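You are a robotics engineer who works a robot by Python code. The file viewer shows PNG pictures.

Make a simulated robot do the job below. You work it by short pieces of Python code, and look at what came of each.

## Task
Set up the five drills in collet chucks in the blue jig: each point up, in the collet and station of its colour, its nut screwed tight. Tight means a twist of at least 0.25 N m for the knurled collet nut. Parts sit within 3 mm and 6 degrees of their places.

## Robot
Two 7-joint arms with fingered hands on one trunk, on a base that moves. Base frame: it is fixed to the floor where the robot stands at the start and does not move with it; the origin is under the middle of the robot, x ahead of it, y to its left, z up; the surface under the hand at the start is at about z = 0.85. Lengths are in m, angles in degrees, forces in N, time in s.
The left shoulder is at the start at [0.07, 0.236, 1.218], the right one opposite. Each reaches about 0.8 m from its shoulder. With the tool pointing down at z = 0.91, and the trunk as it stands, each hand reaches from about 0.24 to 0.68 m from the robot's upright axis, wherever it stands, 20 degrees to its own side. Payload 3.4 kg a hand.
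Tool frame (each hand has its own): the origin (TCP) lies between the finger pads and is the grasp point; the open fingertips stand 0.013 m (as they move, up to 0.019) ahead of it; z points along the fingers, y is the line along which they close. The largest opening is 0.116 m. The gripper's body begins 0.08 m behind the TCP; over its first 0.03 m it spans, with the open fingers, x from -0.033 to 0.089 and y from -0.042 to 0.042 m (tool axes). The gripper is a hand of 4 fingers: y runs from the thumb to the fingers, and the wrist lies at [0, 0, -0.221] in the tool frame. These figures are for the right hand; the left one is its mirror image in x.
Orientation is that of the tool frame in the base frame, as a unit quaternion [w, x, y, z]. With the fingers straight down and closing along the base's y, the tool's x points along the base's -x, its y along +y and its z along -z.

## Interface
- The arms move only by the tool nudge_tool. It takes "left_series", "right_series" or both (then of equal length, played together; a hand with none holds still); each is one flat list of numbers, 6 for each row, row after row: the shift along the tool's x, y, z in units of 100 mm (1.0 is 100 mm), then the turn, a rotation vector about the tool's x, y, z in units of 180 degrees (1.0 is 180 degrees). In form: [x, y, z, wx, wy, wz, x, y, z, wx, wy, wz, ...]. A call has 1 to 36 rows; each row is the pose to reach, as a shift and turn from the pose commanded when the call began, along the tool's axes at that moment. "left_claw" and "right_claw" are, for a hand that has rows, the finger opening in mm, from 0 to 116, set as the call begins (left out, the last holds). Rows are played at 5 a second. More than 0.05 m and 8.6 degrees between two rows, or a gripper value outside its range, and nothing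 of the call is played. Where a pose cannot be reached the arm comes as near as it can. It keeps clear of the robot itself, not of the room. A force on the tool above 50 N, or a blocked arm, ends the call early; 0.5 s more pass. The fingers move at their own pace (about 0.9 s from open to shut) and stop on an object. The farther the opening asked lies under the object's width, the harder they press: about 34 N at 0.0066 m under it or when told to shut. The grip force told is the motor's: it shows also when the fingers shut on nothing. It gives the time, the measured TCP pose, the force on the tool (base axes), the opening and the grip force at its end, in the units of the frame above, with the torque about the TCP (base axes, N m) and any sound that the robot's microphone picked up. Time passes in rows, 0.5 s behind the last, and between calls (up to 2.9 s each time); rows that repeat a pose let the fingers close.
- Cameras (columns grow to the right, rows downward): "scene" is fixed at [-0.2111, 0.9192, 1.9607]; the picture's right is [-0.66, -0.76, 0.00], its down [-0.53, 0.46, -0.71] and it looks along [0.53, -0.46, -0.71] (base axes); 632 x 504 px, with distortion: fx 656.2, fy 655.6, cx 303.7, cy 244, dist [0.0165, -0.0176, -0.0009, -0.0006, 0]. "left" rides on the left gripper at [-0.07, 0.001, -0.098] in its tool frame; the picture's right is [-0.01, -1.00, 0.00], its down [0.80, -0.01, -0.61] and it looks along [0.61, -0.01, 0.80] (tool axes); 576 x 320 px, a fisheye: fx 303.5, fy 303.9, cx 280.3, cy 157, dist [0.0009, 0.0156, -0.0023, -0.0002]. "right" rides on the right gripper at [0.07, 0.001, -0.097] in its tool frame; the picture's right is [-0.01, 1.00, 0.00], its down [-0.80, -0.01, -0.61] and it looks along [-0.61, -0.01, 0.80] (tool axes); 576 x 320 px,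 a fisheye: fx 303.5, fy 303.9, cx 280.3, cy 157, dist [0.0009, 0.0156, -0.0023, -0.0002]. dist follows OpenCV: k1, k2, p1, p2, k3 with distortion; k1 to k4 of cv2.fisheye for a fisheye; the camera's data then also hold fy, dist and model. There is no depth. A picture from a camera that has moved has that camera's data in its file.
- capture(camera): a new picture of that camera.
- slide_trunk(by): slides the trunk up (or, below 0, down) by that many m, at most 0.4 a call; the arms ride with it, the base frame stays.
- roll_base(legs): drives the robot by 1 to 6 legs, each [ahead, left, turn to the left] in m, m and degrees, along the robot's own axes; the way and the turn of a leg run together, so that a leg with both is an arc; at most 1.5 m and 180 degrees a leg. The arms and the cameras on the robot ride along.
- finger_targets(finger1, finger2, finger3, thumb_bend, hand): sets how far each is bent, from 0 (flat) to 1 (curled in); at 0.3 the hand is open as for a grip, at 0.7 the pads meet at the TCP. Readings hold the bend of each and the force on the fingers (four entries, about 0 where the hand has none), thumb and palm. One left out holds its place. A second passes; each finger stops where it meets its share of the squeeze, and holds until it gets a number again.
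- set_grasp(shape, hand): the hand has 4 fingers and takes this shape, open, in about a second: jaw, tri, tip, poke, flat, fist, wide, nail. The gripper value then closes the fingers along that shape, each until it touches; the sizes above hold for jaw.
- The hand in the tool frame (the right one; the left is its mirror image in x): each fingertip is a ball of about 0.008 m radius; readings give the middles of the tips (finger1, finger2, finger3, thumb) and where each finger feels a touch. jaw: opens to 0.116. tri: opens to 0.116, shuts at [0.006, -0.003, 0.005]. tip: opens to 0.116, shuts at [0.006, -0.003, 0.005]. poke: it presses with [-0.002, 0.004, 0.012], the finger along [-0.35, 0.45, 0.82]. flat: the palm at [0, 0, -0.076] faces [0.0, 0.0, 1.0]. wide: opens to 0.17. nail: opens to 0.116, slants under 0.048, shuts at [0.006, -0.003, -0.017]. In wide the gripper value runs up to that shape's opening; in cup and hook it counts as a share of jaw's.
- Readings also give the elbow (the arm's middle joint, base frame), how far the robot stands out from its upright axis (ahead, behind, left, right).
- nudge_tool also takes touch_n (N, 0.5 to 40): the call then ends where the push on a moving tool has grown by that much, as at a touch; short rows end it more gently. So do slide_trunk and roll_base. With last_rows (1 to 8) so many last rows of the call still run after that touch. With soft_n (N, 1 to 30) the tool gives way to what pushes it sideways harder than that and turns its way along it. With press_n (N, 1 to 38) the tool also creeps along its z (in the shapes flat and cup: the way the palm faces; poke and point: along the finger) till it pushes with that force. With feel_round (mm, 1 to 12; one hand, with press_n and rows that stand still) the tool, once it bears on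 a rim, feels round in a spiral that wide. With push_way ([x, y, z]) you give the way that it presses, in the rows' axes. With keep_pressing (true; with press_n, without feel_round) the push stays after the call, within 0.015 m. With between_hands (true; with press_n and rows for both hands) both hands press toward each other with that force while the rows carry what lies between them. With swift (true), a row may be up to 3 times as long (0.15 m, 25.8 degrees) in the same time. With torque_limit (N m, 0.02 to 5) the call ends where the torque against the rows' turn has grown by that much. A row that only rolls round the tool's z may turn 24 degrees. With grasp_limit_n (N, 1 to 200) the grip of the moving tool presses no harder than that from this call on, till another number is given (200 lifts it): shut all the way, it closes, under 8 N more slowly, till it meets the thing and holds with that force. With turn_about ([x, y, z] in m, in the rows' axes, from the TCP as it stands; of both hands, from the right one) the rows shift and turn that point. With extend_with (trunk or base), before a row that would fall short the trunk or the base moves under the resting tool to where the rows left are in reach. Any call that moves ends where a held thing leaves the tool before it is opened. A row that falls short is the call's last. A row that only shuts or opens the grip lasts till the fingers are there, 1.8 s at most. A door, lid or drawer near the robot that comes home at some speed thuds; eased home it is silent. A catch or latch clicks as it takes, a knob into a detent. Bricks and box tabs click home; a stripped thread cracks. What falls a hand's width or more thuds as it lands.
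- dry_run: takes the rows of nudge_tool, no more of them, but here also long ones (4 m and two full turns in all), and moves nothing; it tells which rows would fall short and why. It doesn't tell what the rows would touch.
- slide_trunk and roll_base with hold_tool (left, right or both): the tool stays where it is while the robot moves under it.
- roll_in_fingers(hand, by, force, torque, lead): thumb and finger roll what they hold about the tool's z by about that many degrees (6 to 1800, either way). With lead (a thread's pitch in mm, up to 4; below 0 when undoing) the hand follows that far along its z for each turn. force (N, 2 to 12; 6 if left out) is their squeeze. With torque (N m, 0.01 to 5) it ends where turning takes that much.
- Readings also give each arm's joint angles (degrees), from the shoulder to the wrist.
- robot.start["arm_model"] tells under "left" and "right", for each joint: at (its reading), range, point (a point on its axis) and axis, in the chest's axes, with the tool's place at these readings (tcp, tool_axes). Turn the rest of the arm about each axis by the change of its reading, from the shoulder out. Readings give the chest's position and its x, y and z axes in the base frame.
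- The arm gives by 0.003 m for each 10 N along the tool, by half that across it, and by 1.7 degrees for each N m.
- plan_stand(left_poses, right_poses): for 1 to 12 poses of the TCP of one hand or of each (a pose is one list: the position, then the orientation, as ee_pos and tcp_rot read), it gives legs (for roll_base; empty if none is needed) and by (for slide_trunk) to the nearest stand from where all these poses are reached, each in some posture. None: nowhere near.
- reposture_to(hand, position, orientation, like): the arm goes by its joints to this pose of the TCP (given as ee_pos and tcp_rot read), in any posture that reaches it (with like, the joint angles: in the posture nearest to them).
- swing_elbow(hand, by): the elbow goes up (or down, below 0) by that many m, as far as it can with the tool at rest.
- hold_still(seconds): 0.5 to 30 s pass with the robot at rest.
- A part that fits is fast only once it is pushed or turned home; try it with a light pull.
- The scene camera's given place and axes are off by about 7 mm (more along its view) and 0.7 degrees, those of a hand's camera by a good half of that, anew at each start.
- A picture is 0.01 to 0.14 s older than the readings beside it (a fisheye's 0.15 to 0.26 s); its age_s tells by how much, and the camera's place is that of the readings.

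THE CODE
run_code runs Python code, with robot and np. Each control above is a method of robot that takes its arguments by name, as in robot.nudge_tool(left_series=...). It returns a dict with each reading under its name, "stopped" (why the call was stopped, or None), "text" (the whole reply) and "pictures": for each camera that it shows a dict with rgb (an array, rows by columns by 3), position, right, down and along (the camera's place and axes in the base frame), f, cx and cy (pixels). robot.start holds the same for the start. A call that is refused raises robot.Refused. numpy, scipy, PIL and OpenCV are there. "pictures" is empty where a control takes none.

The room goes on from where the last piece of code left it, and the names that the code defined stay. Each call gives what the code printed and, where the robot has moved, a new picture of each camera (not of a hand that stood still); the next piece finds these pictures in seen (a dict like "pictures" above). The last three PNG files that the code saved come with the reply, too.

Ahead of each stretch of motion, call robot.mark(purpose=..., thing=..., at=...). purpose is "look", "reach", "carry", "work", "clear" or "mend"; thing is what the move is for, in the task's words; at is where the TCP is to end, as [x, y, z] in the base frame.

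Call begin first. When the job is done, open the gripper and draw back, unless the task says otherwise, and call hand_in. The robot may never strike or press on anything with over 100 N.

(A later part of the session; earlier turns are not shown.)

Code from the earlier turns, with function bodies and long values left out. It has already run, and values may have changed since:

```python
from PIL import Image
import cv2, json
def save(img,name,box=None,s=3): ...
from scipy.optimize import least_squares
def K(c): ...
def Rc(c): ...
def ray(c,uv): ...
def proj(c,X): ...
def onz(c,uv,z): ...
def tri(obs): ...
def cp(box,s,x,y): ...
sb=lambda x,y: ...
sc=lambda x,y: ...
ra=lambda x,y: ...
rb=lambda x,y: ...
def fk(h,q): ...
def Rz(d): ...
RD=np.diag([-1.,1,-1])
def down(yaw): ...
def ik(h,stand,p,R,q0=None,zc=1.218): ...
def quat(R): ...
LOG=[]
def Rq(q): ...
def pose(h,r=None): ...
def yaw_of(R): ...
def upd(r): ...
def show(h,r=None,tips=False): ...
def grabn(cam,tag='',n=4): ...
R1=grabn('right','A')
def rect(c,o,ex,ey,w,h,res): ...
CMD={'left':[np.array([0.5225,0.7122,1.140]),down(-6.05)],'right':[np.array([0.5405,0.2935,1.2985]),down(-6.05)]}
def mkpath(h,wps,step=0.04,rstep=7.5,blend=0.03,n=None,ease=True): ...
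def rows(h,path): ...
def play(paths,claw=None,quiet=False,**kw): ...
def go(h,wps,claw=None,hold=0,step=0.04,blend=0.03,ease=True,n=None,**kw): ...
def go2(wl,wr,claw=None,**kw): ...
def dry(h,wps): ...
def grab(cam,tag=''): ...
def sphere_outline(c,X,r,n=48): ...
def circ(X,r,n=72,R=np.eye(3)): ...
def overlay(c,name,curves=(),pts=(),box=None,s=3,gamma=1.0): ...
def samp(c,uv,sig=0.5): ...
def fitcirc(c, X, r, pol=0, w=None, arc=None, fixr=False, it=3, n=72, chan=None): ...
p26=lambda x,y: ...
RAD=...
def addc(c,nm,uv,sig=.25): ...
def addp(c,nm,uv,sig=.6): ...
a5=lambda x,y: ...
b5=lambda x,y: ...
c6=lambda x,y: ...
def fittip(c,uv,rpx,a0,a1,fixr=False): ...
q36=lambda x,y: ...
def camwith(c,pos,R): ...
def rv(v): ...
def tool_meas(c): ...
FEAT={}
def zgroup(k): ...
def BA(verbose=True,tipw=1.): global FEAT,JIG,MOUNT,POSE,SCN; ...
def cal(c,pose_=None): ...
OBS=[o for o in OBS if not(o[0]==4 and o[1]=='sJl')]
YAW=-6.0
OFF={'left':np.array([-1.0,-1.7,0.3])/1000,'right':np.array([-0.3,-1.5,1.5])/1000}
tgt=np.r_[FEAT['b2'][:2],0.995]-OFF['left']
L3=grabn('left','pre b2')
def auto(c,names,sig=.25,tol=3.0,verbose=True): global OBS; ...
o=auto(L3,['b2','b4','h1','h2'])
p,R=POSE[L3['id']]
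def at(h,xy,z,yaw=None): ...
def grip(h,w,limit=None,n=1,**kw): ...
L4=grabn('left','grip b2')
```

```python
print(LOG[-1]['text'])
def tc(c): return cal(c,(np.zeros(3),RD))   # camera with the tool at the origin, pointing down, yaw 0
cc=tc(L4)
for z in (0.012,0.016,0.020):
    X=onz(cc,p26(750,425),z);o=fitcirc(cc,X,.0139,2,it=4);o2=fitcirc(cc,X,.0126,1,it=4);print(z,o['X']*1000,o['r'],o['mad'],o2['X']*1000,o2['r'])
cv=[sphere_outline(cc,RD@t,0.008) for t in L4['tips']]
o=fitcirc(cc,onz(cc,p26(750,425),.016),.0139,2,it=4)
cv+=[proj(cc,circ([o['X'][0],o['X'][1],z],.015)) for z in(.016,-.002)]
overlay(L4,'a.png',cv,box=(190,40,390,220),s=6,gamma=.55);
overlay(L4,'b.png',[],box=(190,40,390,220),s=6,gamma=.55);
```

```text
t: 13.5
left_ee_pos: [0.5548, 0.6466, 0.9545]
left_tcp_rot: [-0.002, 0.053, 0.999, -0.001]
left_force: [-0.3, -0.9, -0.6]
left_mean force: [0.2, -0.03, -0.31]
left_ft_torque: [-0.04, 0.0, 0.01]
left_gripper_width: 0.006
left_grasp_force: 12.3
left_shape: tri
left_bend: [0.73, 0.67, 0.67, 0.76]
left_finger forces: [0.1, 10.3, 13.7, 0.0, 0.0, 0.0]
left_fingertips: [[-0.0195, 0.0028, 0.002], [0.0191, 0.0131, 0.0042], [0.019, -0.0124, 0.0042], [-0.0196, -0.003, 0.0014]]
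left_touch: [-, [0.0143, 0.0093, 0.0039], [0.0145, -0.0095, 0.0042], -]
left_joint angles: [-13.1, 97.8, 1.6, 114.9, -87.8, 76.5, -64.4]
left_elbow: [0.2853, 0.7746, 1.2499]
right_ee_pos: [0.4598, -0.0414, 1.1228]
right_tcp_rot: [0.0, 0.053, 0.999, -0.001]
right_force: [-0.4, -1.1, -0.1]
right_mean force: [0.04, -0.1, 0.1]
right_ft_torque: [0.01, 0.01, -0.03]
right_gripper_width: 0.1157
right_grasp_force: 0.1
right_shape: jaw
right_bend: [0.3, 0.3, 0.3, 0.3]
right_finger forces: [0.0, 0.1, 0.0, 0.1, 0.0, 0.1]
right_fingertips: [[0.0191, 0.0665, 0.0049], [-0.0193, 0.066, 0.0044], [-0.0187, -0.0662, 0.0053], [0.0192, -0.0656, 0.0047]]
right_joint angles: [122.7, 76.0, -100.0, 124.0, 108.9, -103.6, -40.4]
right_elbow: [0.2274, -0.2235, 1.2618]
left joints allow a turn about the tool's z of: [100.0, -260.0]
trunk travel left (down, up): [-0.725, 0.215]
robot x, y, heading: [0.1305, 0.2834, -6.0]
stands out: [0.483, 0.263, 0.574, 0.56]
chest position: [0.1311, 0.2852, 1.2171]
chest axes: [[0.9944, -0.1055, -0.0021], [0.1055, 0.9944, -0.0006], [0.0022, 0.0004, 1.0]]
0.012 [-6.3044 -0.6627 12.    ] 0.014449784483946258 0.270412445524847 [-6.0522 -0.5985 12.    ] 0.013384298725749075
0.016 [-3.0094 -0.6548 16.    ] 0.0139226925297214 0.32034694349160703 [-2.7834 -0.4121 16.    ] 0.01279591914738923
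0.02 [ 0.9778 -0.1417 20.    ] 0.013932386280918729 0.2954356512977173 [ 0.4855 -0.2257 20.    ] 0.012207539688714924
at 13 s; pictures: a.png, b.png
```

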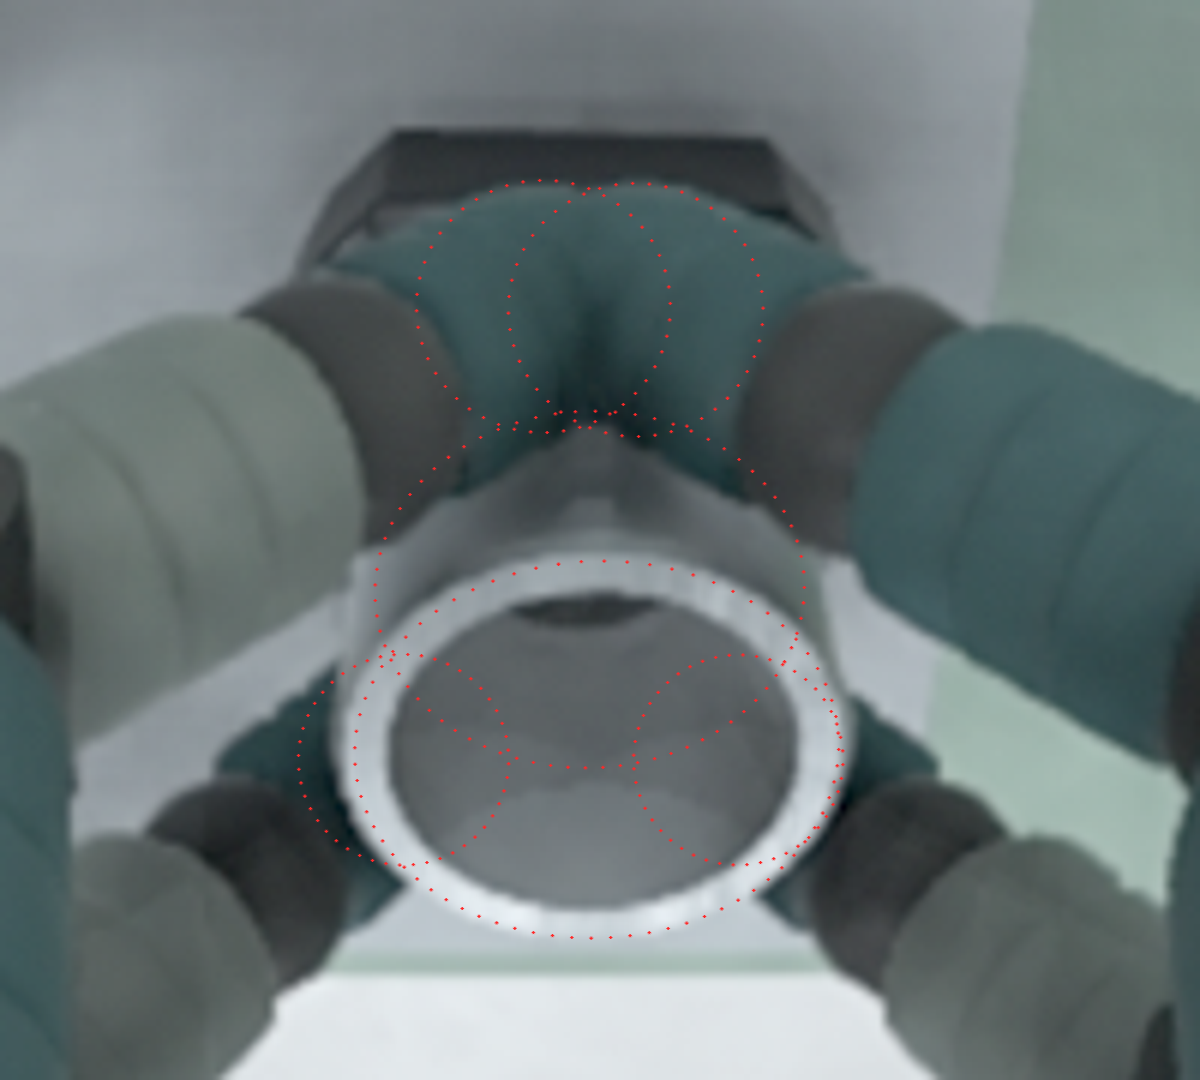

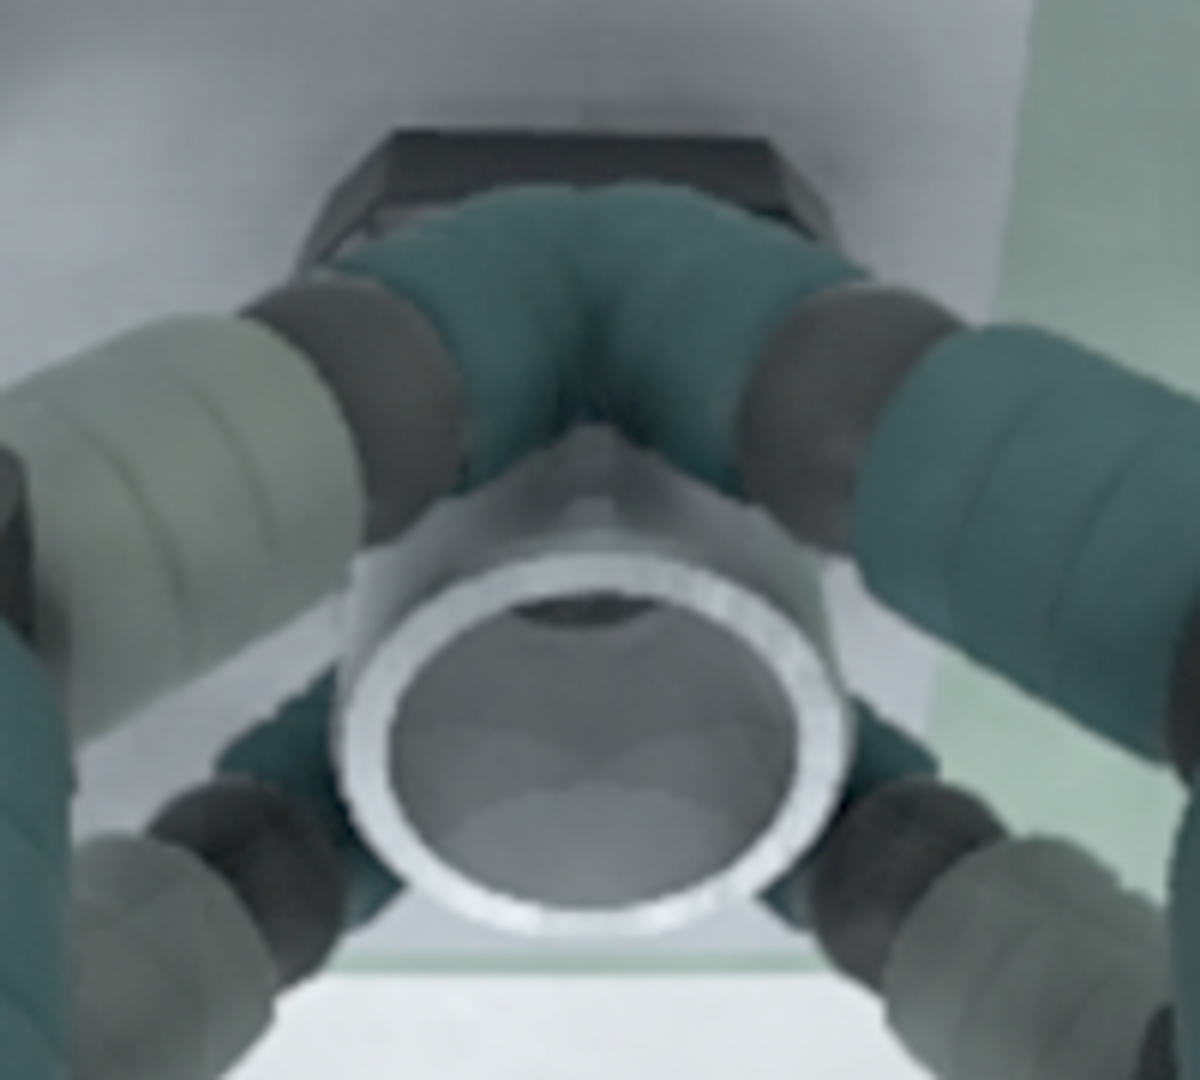

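```python
o=auto(L4,['b4','h1']);addp(L4,'sJl',p26(1100,106));BA(False)
print((POSE[L4['id']][0]-L4['cp'])*1000)
U=Rz(YAW)[:,0];V=Rz(YAW)[:,1]
def topview(c,ctr,z,half=.04,res=.0001,gamma=.5,grid=.01):
    im=rect(c,np.r_[ctr[0],ctr[1],z]+half*U+half*V,-V,-U,2*half,2*half,res);im=(255*(im/255.)**gamma).astype(np.uint8)
    n=int(round(half/res));g=int(round(grid/res))
    for a in range(n%g,im.shape[0],g):
        for b in range(n%g,im.shape[1],g): cv2.drawMarker(im,(b,a),(255,0,0),cv2.MARKER_CROSS,14 if(a==n and b==n) else 5,1)
    return im
Image.fromarray(np.hstack([topview(cal(c),FEAT['b2'],.914,half=.035) for c in(L3,L4)])).save('a.png')
Image.fromarray(np.hstack([topview(cal(c),FEAT['b2'],.971,half=.025,res=.00007) for c in(L3,L4)])).save('b.png')
Image.fromarray(np.hstack([topview(cal(c),FEAT['h1'],.9205,half=.05,res=.00014,gamma=.8) for c in(L3,R1)])).save('c.png')
```

```text
b4 d mm [-1.8  1. ] r 13.84 mad 0.16 n 72
   h1 d mm [-2.3 -0.8] r 16.15 mad 0.12 n 72
[-1.0729 -2.4089 -1.1144]
at 13 s; pictures: a.png, b.png, c.png
```

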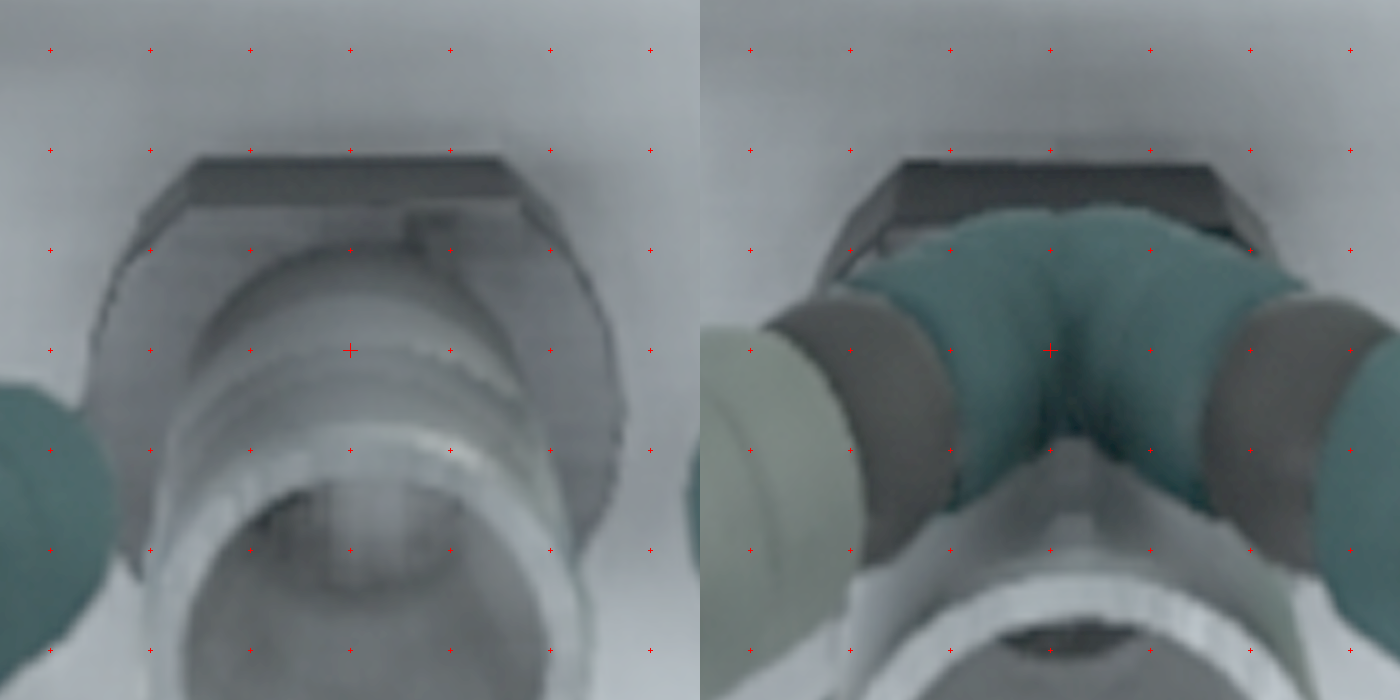

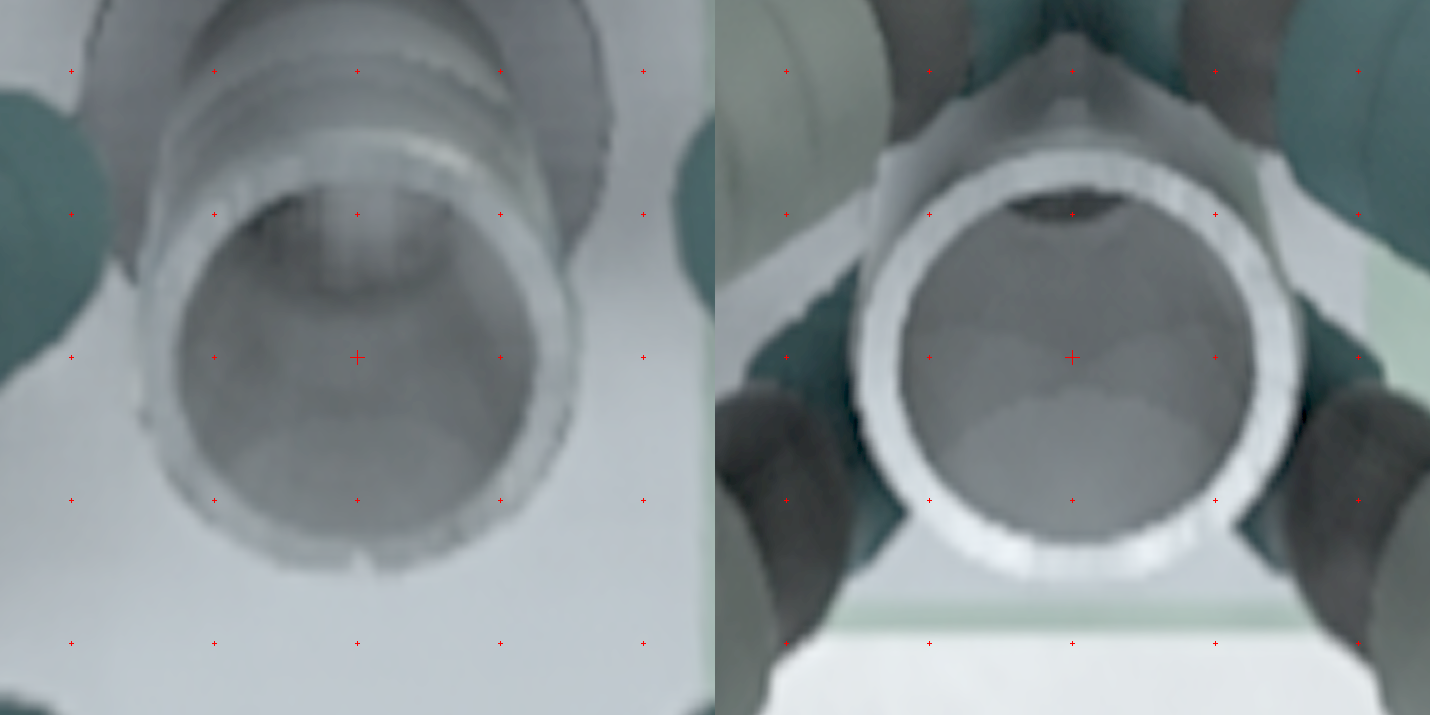

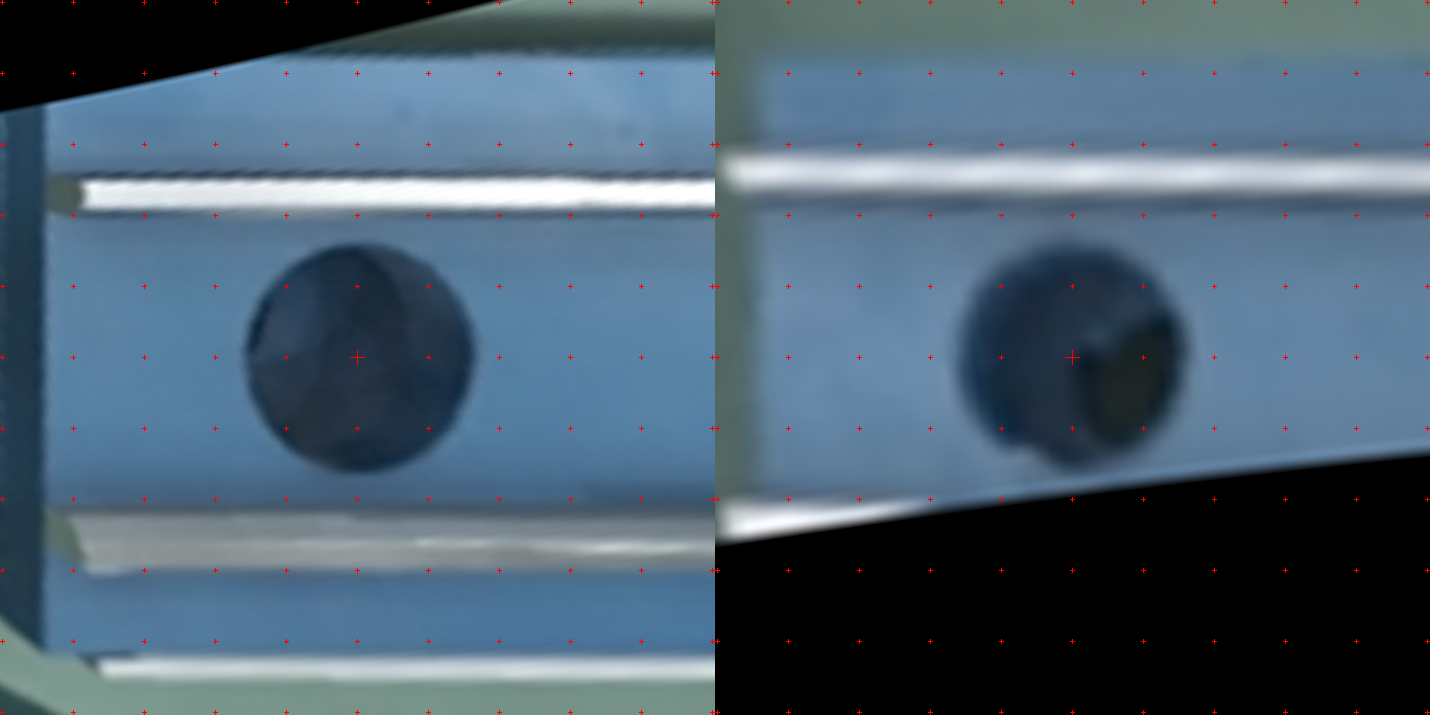

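```python
robot.mark(purpose='mend',thing='chuck body',at=[*FEAT['b2'][:2],0.955])
p,R=CMD['left'];r=play({'left':[(p,R),(p+R@[.002,0,0],R)]},{'left':28})
r=grip('left',0,limit=16,n=2);print(r['left_touch'])
```

```text
left t 15.8 pos [0.5525 0.6466 0.9557] yaw -6.1 z [-0.002 -0.002 -1.   ] F [0.3, -1.6, 1.1] T [0.0, 0.03, 0.03] w 0.0287 g 0.1 q [-8.1, 99.2, -3.9, 115.7, -86.8, 75.1, -64.4] stop None
   meas-cmd mm [-1.5 -3.1  0.8] rot [-0.11  0.12 -0.07]
left t 18.4 pos [0.5527 0.6465 0.9553] yaw -6.0 z [-0.002 -0.002 -1.   ] F [-2.8, 0.2, 0.5] T [0.03, -0.01, 0.01] w 0.0077 g 11.6 q [-9.1, 99.1, -2.9, 115.6, -86.9, 75.3, -64.3] stop None
   meas-cmd mm [-1.3 -3.2  0.4] rot [-0.11  0.12  0.04]
   tips [[-0.0187, 0.0134, 0.0043], [0.0191, 0.0029, 0.0025], [0.0193, -0.0029, 0.0037], [-0.0188, -0.0114, 0.0036]] ff [12.6, 0.0, 0.0, 0.0, 10.1, 0.0]
[[-0.015, 0.0092, 0.0035], None, None, [-0.0142, -0.009, 0.0043]]
at 18 s; pictures: scene, left
```

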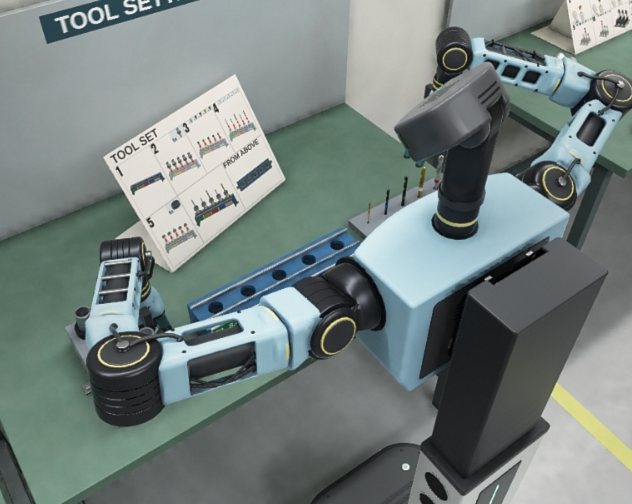

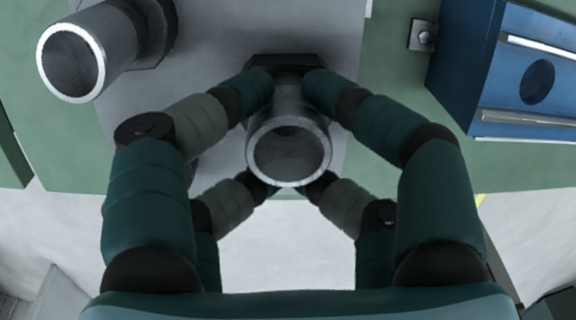

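```python
PIN={'left':np.array([-0.019,0,0.]),'right':np.array([0.019,0,0.])}
def atp(h,xy,z,yaw=None):
    R=down(YAW if yaw is None else yaw);return (np.r_[xy[0],xy[1],z]-R@PIN[h]-OFF[h],R)
OFF['left']=np.array([-1.4,-2.6,0.0])/1000
p,R=CMD['left'];t=atp('left',FEAT['b2'],0.955)
robot.mark(purpose='mend',thing='chuck body',at=list(t[0]))
r=play({'left':[(p,R)]*3+mkpath('left',[t],step=.012)},{'left':48})
r=grip('left',0,limit=20,n=1);print(r['left_touch'])
L5=grabn('left','grip b2 pinch');save(L5['rgb'],'a.png',None,2.6)
```

```text
left t 21.9 pos [0.5342 0.6491 0.9567] yaw -6.1 z [-0.002 -0.002 -1.   ] F [-0.1, 0.2, 0.7] T [0.0, 0.01, 0.01] w 0.0487 g 0.0 q [3.3, 104.4, -18.4, 119.3, -84.2, 70.0, -64.4] stop None
   meas-cmd mm [-2.1 -2.7  1.7] rot [-0.11  0.12 -0.07]
left t 23.4 pos [0.5342 0.6492 0.9565] yaw -6.0 z [-0.002 -0.002 -1.   ] F [-0.1, 0.6, -0.2] T [0.0, 0.01, 0.03] w 0.026 g 0.1 q [3.2, 104.4, -18.4, 119.3, -84.3, 70.1, -64.4] stop None
   meas-cmd mm [-2.1 -2.6  1.5] rot [-0.11  0.12  0.04]
   tips [[-0.0195, 0.0228, 0.0044], [0.02, 0.0138, 0.0038], [0.0186, -0.0136, 0.0054], [-0.0187, -0.0232, 0.0037]] ff [0.3, 0.0, 0.1, 0.0, 0.0, 0.0]
Traceback (most recent call last):
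  File "code22", line 9, in <module>
    r=grip('left',0,limit=20,n=1);print(r['left_touch'])
                                        ~^^^^^^^^^^^^^^
KeyError: 'left_touch'
at 23 s; pictures: scene, left
```

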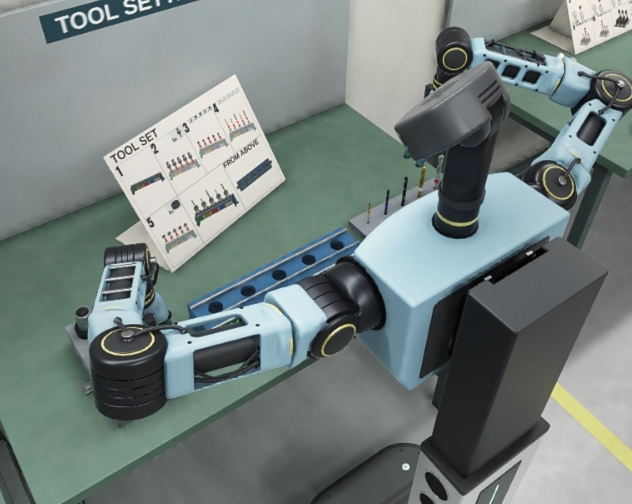

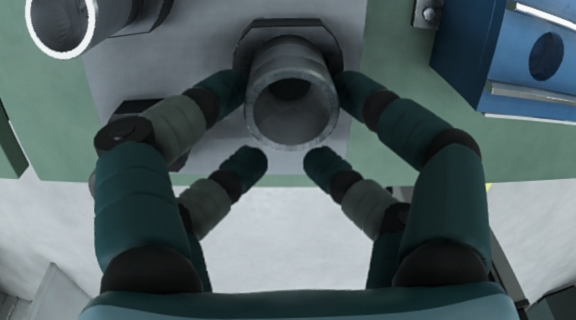

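```python
r=upd(robot.hold_still(seconds=0.5));print(r['text'])
L5=grabn('left','grip b2 pinch');save(L5['rgb'],'a.png',None,2.6)
```

```text
t: 23.9
left_ee_pos: [0.5342, 0.649, 0.9566]
left_tcp_rot: [-0.001, 0.052, 0.999, -0.001]
left_force: [-0.7, 0.7, 0.8]
left_mean force: [-0.35, -0.01, -0.49]
left_ft_torque: [-0.01, 0.03, 0.01]
left_gripper_width: 0.0219
left_grasp_force: 0.5
left_shape: tri
left_bend: [0.59, 0.7, 0.71, 0.58]
left_finger forces: [0.0, 0.0, 0.0, 0.1, 0.0, 0.0]
left_fingertips: [[-0.0194, 0.0244, 0.0042], [0.0193, 0.0091, 0.0052], [0.019, -0.0062, 0.0049], [-0.0187, -0.0232, 0.0037]]
left_joint angles: [3.2, 104.4, -18.4, 119.3, -84.3, 70.1, -64.4]
left_elbow: [0.2746, 0.7748, 1.2789]
right_ee_pos: [0.4595, -0.041, 1.1228]
right_tcp_rot: [0.0, 0.053, 0.999, -0.001]
right_force: [-0.3, 0.3, 0.0]
right_mean force: [-0.55, 0.32, 0.3]
right_ft_torque: [0.01, -0.04, 0.01]
right_gripper_width: 0.1157
right_grasp_force: 0.2
right_shape: jaw
right_bend: [0.3, 0.3, 0.3, 0.3]
right_finger forces: [0.0, 0.1, 0.1, 0.1, 0.0, 0.1]
right_fingertips: [[0.0191, 0.0665, 0.0049], [-0.0193, 0.066, 0.0044], [-0.0187, -0.0662, 0.0053], [0.0192, -0.0656, 0.0047]]
right_joint angles: [122.7, 76.0, -100.0, 124.1, 108.9, -103.5, -40.4]
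right_elbow: [0.2274, -0.2235, 1.2618]
trunk travel left (down, up): [-0.725, 0.215]
robot x, y, heading: [0.1305, 0.2834, -6.0]
stands out: [0.462, 0.263, 0.573, 0.561]
chest position: [0.1311, 0.2853, 1.2183]
chest axes: [[0.9944, -0.1056, -0.0017], [0.1056, 0.9944, -0.0002], [0.0017, 0.0001, 1.0]]
at 24 s; pictures: scene, left, a.png
```

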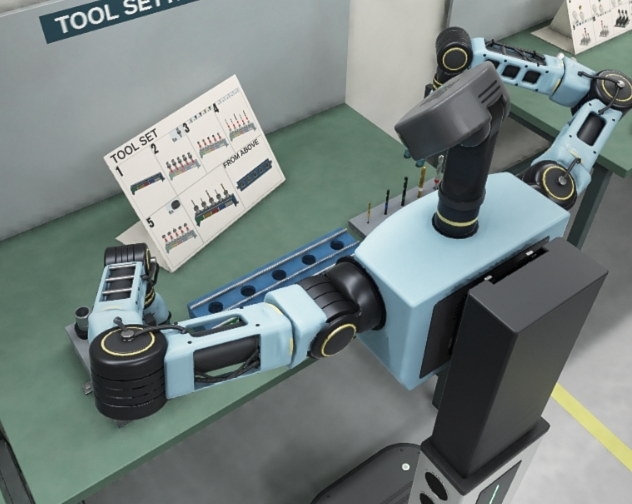

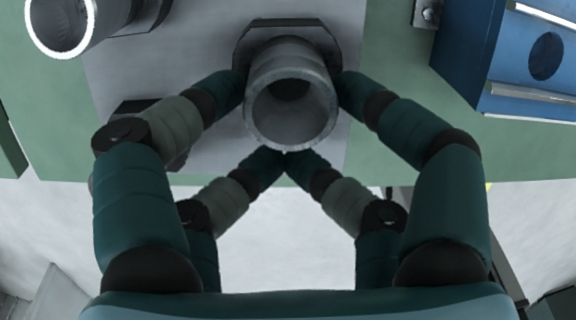

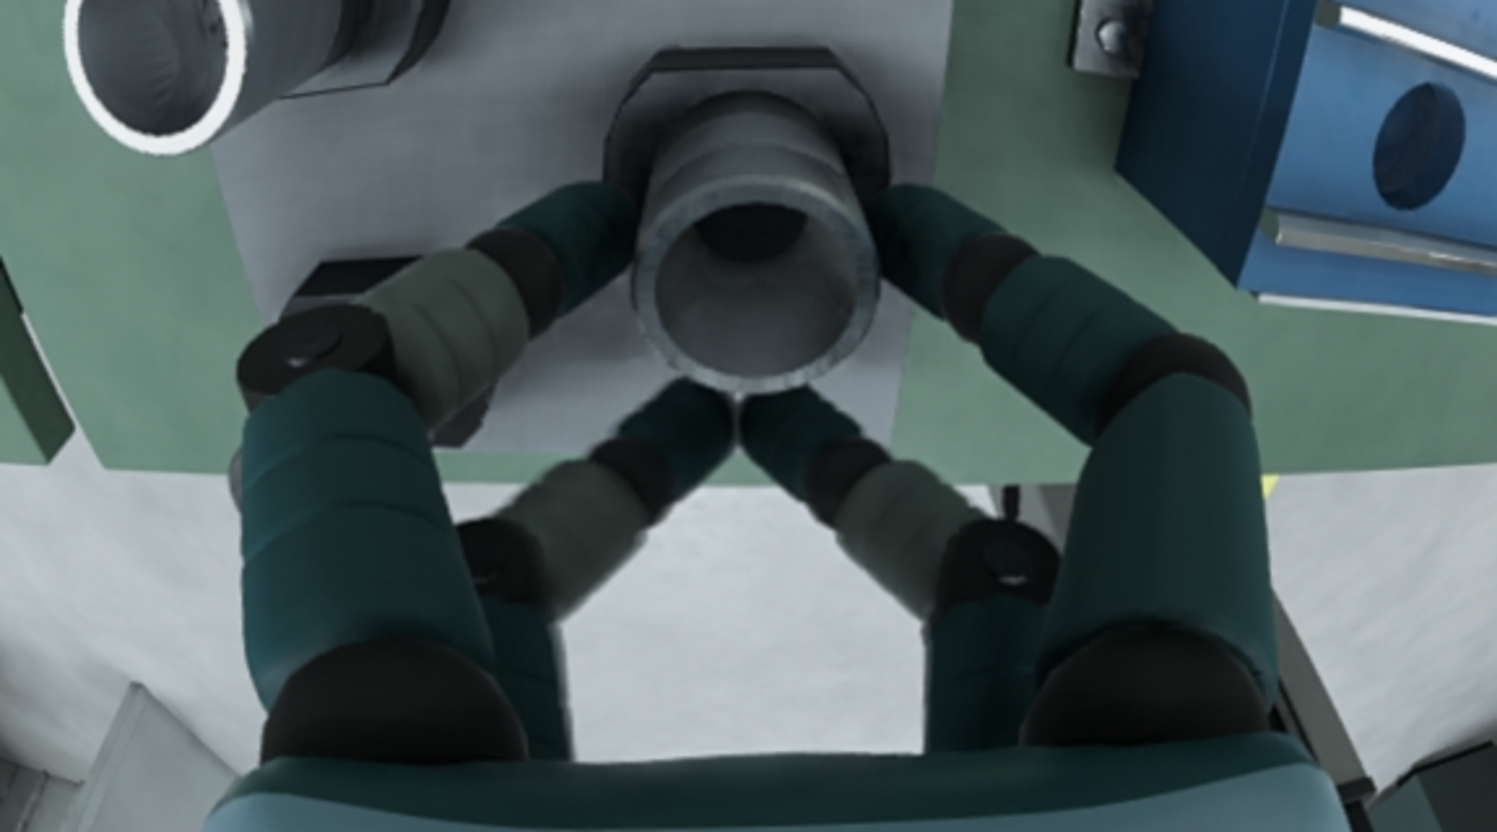

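```python
r=upd(robot.hold_still(seconds=1.0));show('left',tips=True);print(r.get('left_touch'),r['left_mean force'])
```

```text
left t 25.2 pos [0.5338 0.6491 0.9564] yaw -6.1 z [-0.004 -0.002 -1.   ] F [-2.1, 0.3, -0.2] T [0.02, 0.04, -0.04] w 0.0182 g 8.6 q [3.2, 104.3, -18.3, 119.3, -84.3, 70.1, -64.4] stop None
   tips [[-0.0188, 0.0206, 0.0041], [0.0193, 0.0055, 0.0054], [0.0194, -0.0036, 0.0047], [-0.0189, -0.0221, 0.0041]] ff [8.2, 0.1, 0.0, 0.0, 8.4, 0.1] bend [0.61, 0.71, 0.72, 0.6]
[[-0.0196, 0.0158, 0.0037], None, None, [-0.0202, -0.0155, 0.0041]] [-1.06, -0.03, 0.02]
at 25 s; pictures: scene
```

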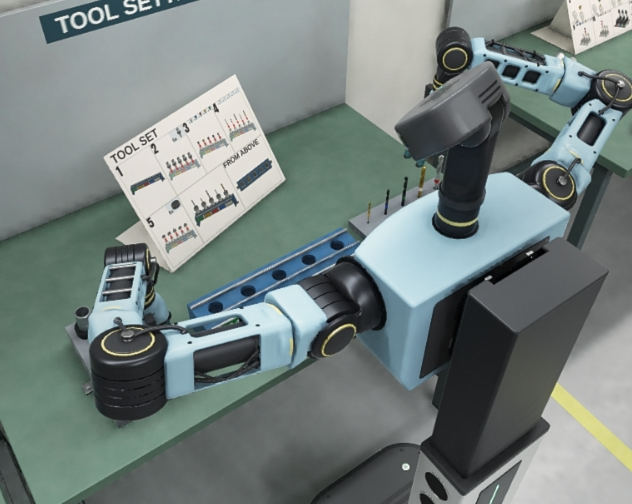

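```python
robot.mark(purpose='carry',thing='chuck body to station T5',at=list(atp('left',FEAT['h5'],0.962)[0]))
p,R=CMD['left']
r=go('left',[(p+[0,0,.085],R)],step=.016,hold=1);show('left',tips=True);print(r.get('left_touch'),r.get('left_mean force'))
L6=grabn('left','lifted b2');save(L6['rgb'],'a.png',(140,0,440,180),5)
```

```text
left t 27.4 pos [0.5359 0.6507 1.0415] yaw -6.1 z [-0.004 -0.002 -1.   ] F [0.3, 0.5, -6.1] T [0.01, 0.12, 0.0] w 0.0166 g 20.2 q [12.6, 111.2, -14.9, 119.1, -72.2, 79.1, -67.8] stop None
   meas-cmd mm [-0.4 -1.1  1.5] rot [-0.1   0.23 -0.07]
left t 27.4 pos [0.5359 0.6507 1.0415] yaw -6.1 z [-0.004 -0.002 -1.   ] F [0.3, 0.5, -6.1] T [0.01, 0.12, 0.0] w 0.0166 g 20.2 q [12.6, 111.2, -14.9, 119.1, -72.2, 79.1, -67.8] stop None
   tips [[-0.0188, 0.0206, 0.0041], [0.0193, 0.0055, 0.0054], [0.0194, -0.0036, 0.0047], [-0.019, -0.0197, 0.0036]] ff [16.5, 0.0, 0.1, 0.0, 16.7, 0.0] bend [0.61, 0.71, 0.72, 0.6]
[[-0.0199, 0.0157, 0.004], None, None, [-0.0201, -0.016, 0.0046]] None
at 27 s; pictures: scene, left, a.png
```

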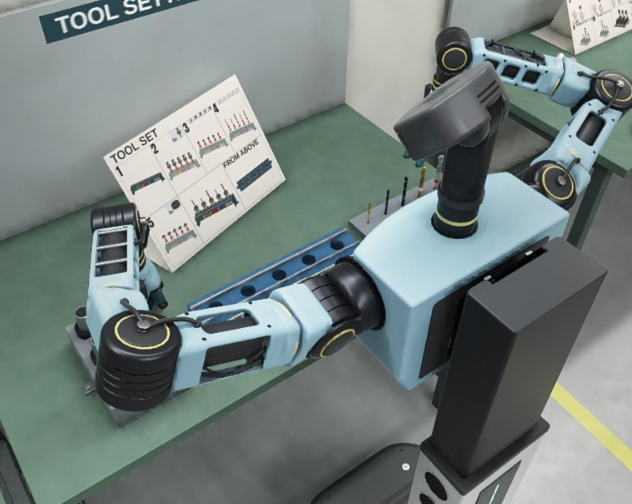

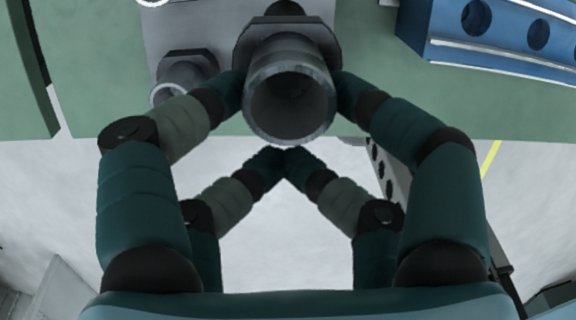

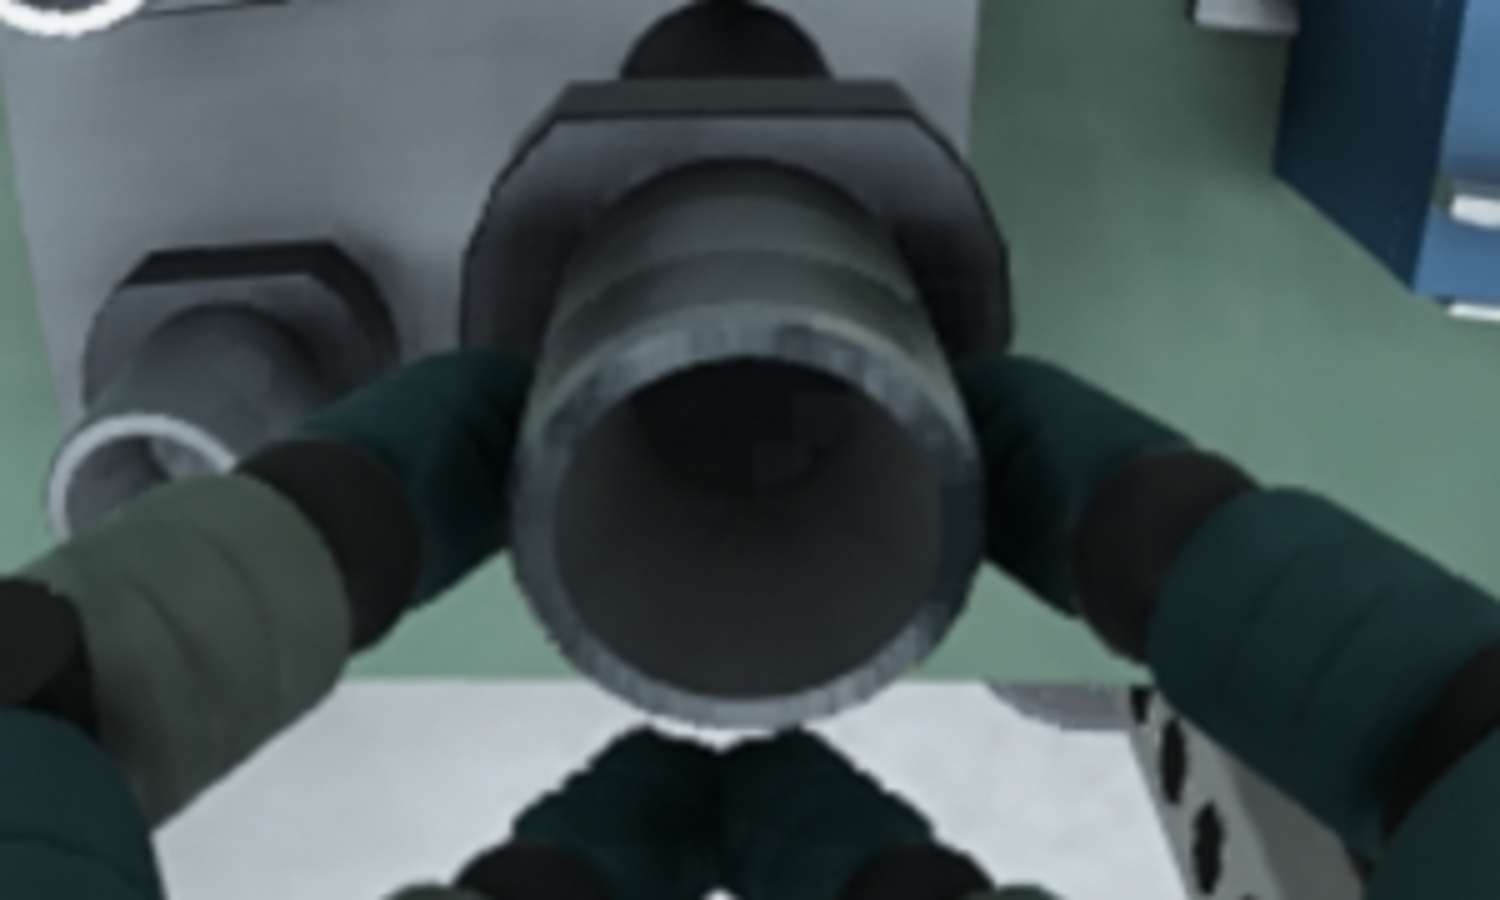

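```python
def ring_in_hand(c,x0=.019,z0=.015,r=.01245,pol=1):
    cc=tc(c);X=np.array([x0,0,z0])
    o=fitcirc(cc,X,r,pol,w=.002,it=3)
    for i in range(2):
        X=cc['position']+(o['X']-cc['position'])*r/o['r'];o=fitcirc(cc,X,r,pol,it=2,w=.0007)
    return o
def edge_line(c,u0,u1,v0,v1,pol=-1):
    us=np.linspace(u0,u1,25);vs=np.arange(v0,v1,.1);uv=np.stack(np.meshgrid(us,vs,indexing='ij'),-1)
    s=pol*np.gradient(samp(c,uv).sum(2),axis=1);return np.c_[us,vs[s.argmax(1)]]
o=fitcirc(cal(L3),FEAT['b2'],.0125,1);print('inner r',o['r'],o['mad']);o=fitcirc(cal(L3),FEAT['b4'],.0125,1);print('inner r',o['r'],o['mad'])
for c in(L5,L6):
    o=ring_in_hand(c,x0=.0205);print(o['X']*1000,o['r'],o['mad'],o['n'])
    e=edge_line(c,258,316,12,21);Q=onz(tc(c),e,o['X'][2]-.057);k=np.polyfit(Q[:,1],Q[:,0],1);print('  flat x',k[1]*1000,'rel',(k[1]-o['X'][0])*1000,'ang',np.degrees(-k[0]),e[:,1].mean())
    print('  fixed z',fitcirc(tc(c),onz(tc(c),o['uv'],.015),.01245,1)['X']*1000)
print(proj(cal(L6),np.r_[FEAT['b2'][:2],.914]))
```

```text
inner r 0.01264211091177538 0.09659014859172174
inner r 0.012549227575560862 0.10352405800295289
[20.7704 -0.415  17.8998] 0.012450000929461809 0.15130953920077825 67
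  flat x 40.187526579481705 rel 19.417127555297533 ang 1.4097115688991542 17.71199999999998
  fixed z [19.1439 -0.556  15.    ]
[22.7046  0.0449 17.3534] 0.012450001140218304 0.11195676833229197 65
  flat x 39.712945240885304 rel 17.00832309218681 ang 2.474714145534867 18.443999999999978
  fixed z [21.4458 -0.0564 15.    ]
[283.8266  19.2424]
at 27 s; pictures: none, as the robot has not moved
```

```python
def body_pose(c,v0=20,v1=31,verbose=True):
    o=ring_in_hand(c,x0=.0215,r=.01258)
    e=edge_line(c,260,316,v0,v1,pol=1);Q=onz(tc(c),e,o['X'][2]-.047)
    k=least_squares(lambda p:p[0]*(Q[:,1]-o['X'][1])+p[1]-Q[:,0],[0,.04],loss='cauchy',f_scale=.0001).x
    if verbose: print('ring',o['X']*1000,'mad %.2f'%o['mad'],'flat rel %.2f'%((k[1]-o['X'][0])*1000),'ang %.1f'%np.degrees(-k[0]),'row',np.median(e[:,1]))
    return o['X'],k[1]-o['X'][0],np.degrees(-k[0])
body_pose(L5);body_pose(L6)
Image.fromarray(np.vstack([overlay(c,None,box=(220,5,360,75),s=8,gamma=.6) for c in(L5,L6)])).save('a.png')
```

```text
ring [20.2726 -0.4577 17.0129] mad 0.15 flat rel 17.83 ang 2.0 row 26.40000000000009
ring [22.2271  0.0069 16.4608] mad 0.11 flat rel 17.11 ang 1.2 row 23.300000000000047
at 27 s; pictures: a.png
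```

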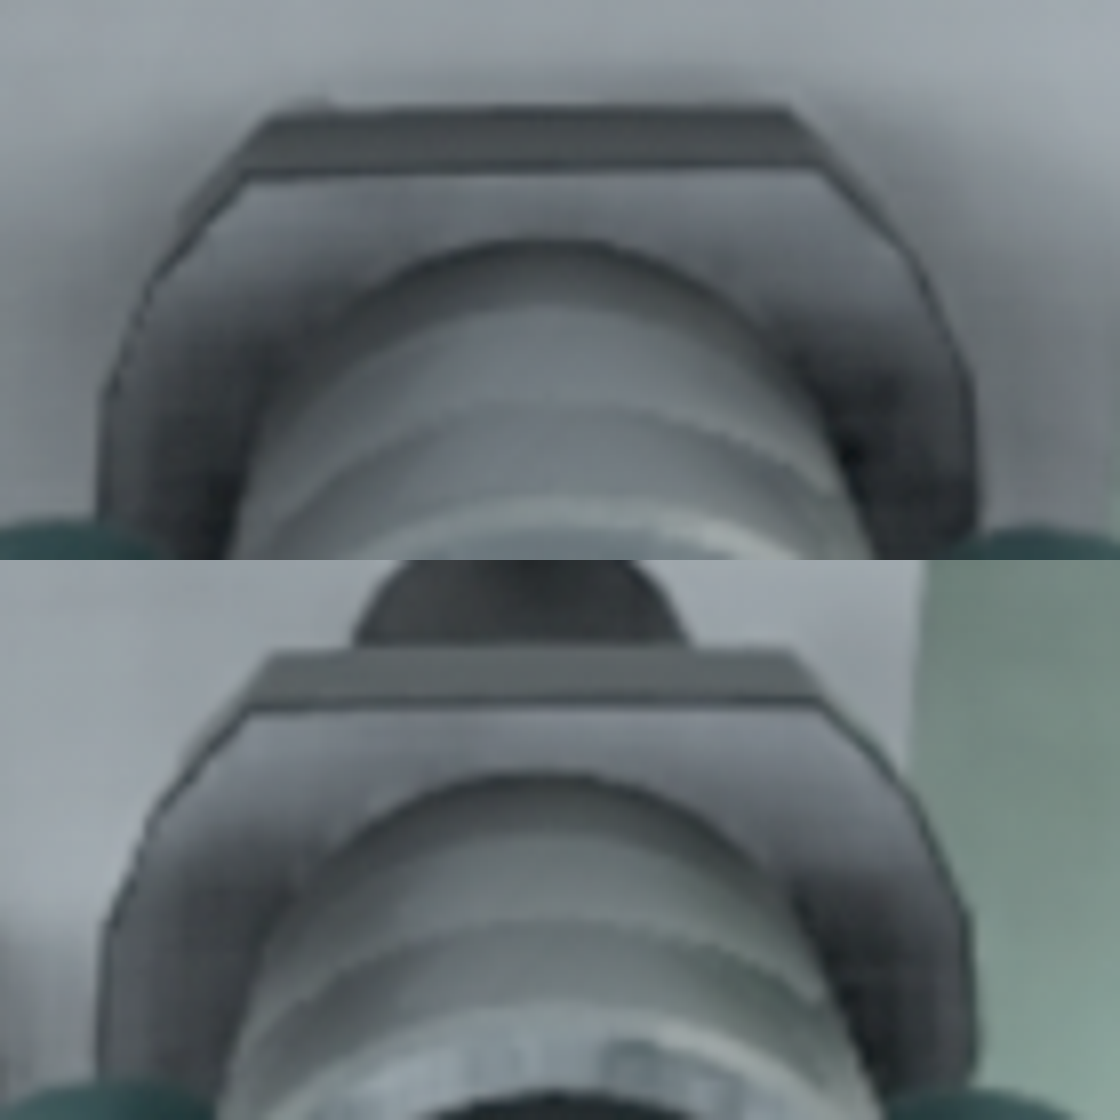

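```python
def over(h,xy,z,inhand,yaw=None):
    # inhand: (x,y) of the held thing in the 'tool at origin, yaw 0' frame
    y=YAW if yaw is None else yaw
    return (np.r_[xy[0],xy[1],z]-Rz(y)@np.r_[inhand[0],inhand[1],0]-OFF[h],down(y))
OFF['left']=np.array([-1.0,-2.0,0.5])/1000
t=over('left',FEAT['h5'],1.040,(.0212,0),-7.0)
print(dry('left',[t]))
r=go('left',[t],step=.04,hold=1);show('left',tips=True)
L7=grabn('left','over h5');R3=grabn('right','watch h5');body_pose(L7)
save(L7['rgb'],'a.png',None,2.6);save(R3['rgb'],'b.png',(380,0,576,140),7)
```

```text
every row is in reach
left fingertips at the last pose, as now bent (base frame): [[0.525, 0.2, 1.037], [0.485, 0.19, 1.037], [0.484, 0.18, 1.037], [0.52, 0.16, 1.038]]
left t 33.0 pos [0.5035 0.1811 1.0414] yaw -7.1 z [-0.004  0.004 -1.   ] F [1.0, 0.8, -4.8] T [-0.02, 0.11, 0.02] w 0.0164 g 20.0 q [98.1, 6.6, -89.1, 94.3, -81.7, 91.3, -3.2] stop None
   meas-cmd mm [-1.5 -2.9  1.9] rot [ 0.24  0.21 -0.11]
left t 33.0 pos [0.5035 0.1811 1.0414] yaw -7.1 z [-0.004  0.004 -1.   ] F [1.0, 0.8, -4.8] T [-0.02, 0.11, 0.02] w 0.0164 g 20.0 q [98.1, 6.6, -89.1, 94.3, -81.7, 91.3, -3.2] stop None
   tips [[-0.0191, 0.0208, 0.0031], [0.0193, 0.0055, 0.0054], [0.0194, -0.0036, 0.0047], [-0.019, -0.0197, 0.0036]] ff [16.0, 0.0, 0.0, 0.0, 15.8, 0.0] bend [0.62, 0.71, 0.72, 0.61]
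ring [22.3805  0.1158 15.3552] mad 0.24 flat rel 18.14 ang 0.9 row 20.300000000000004
at 33 s; pictures: scene, left, a.png, b.png
```

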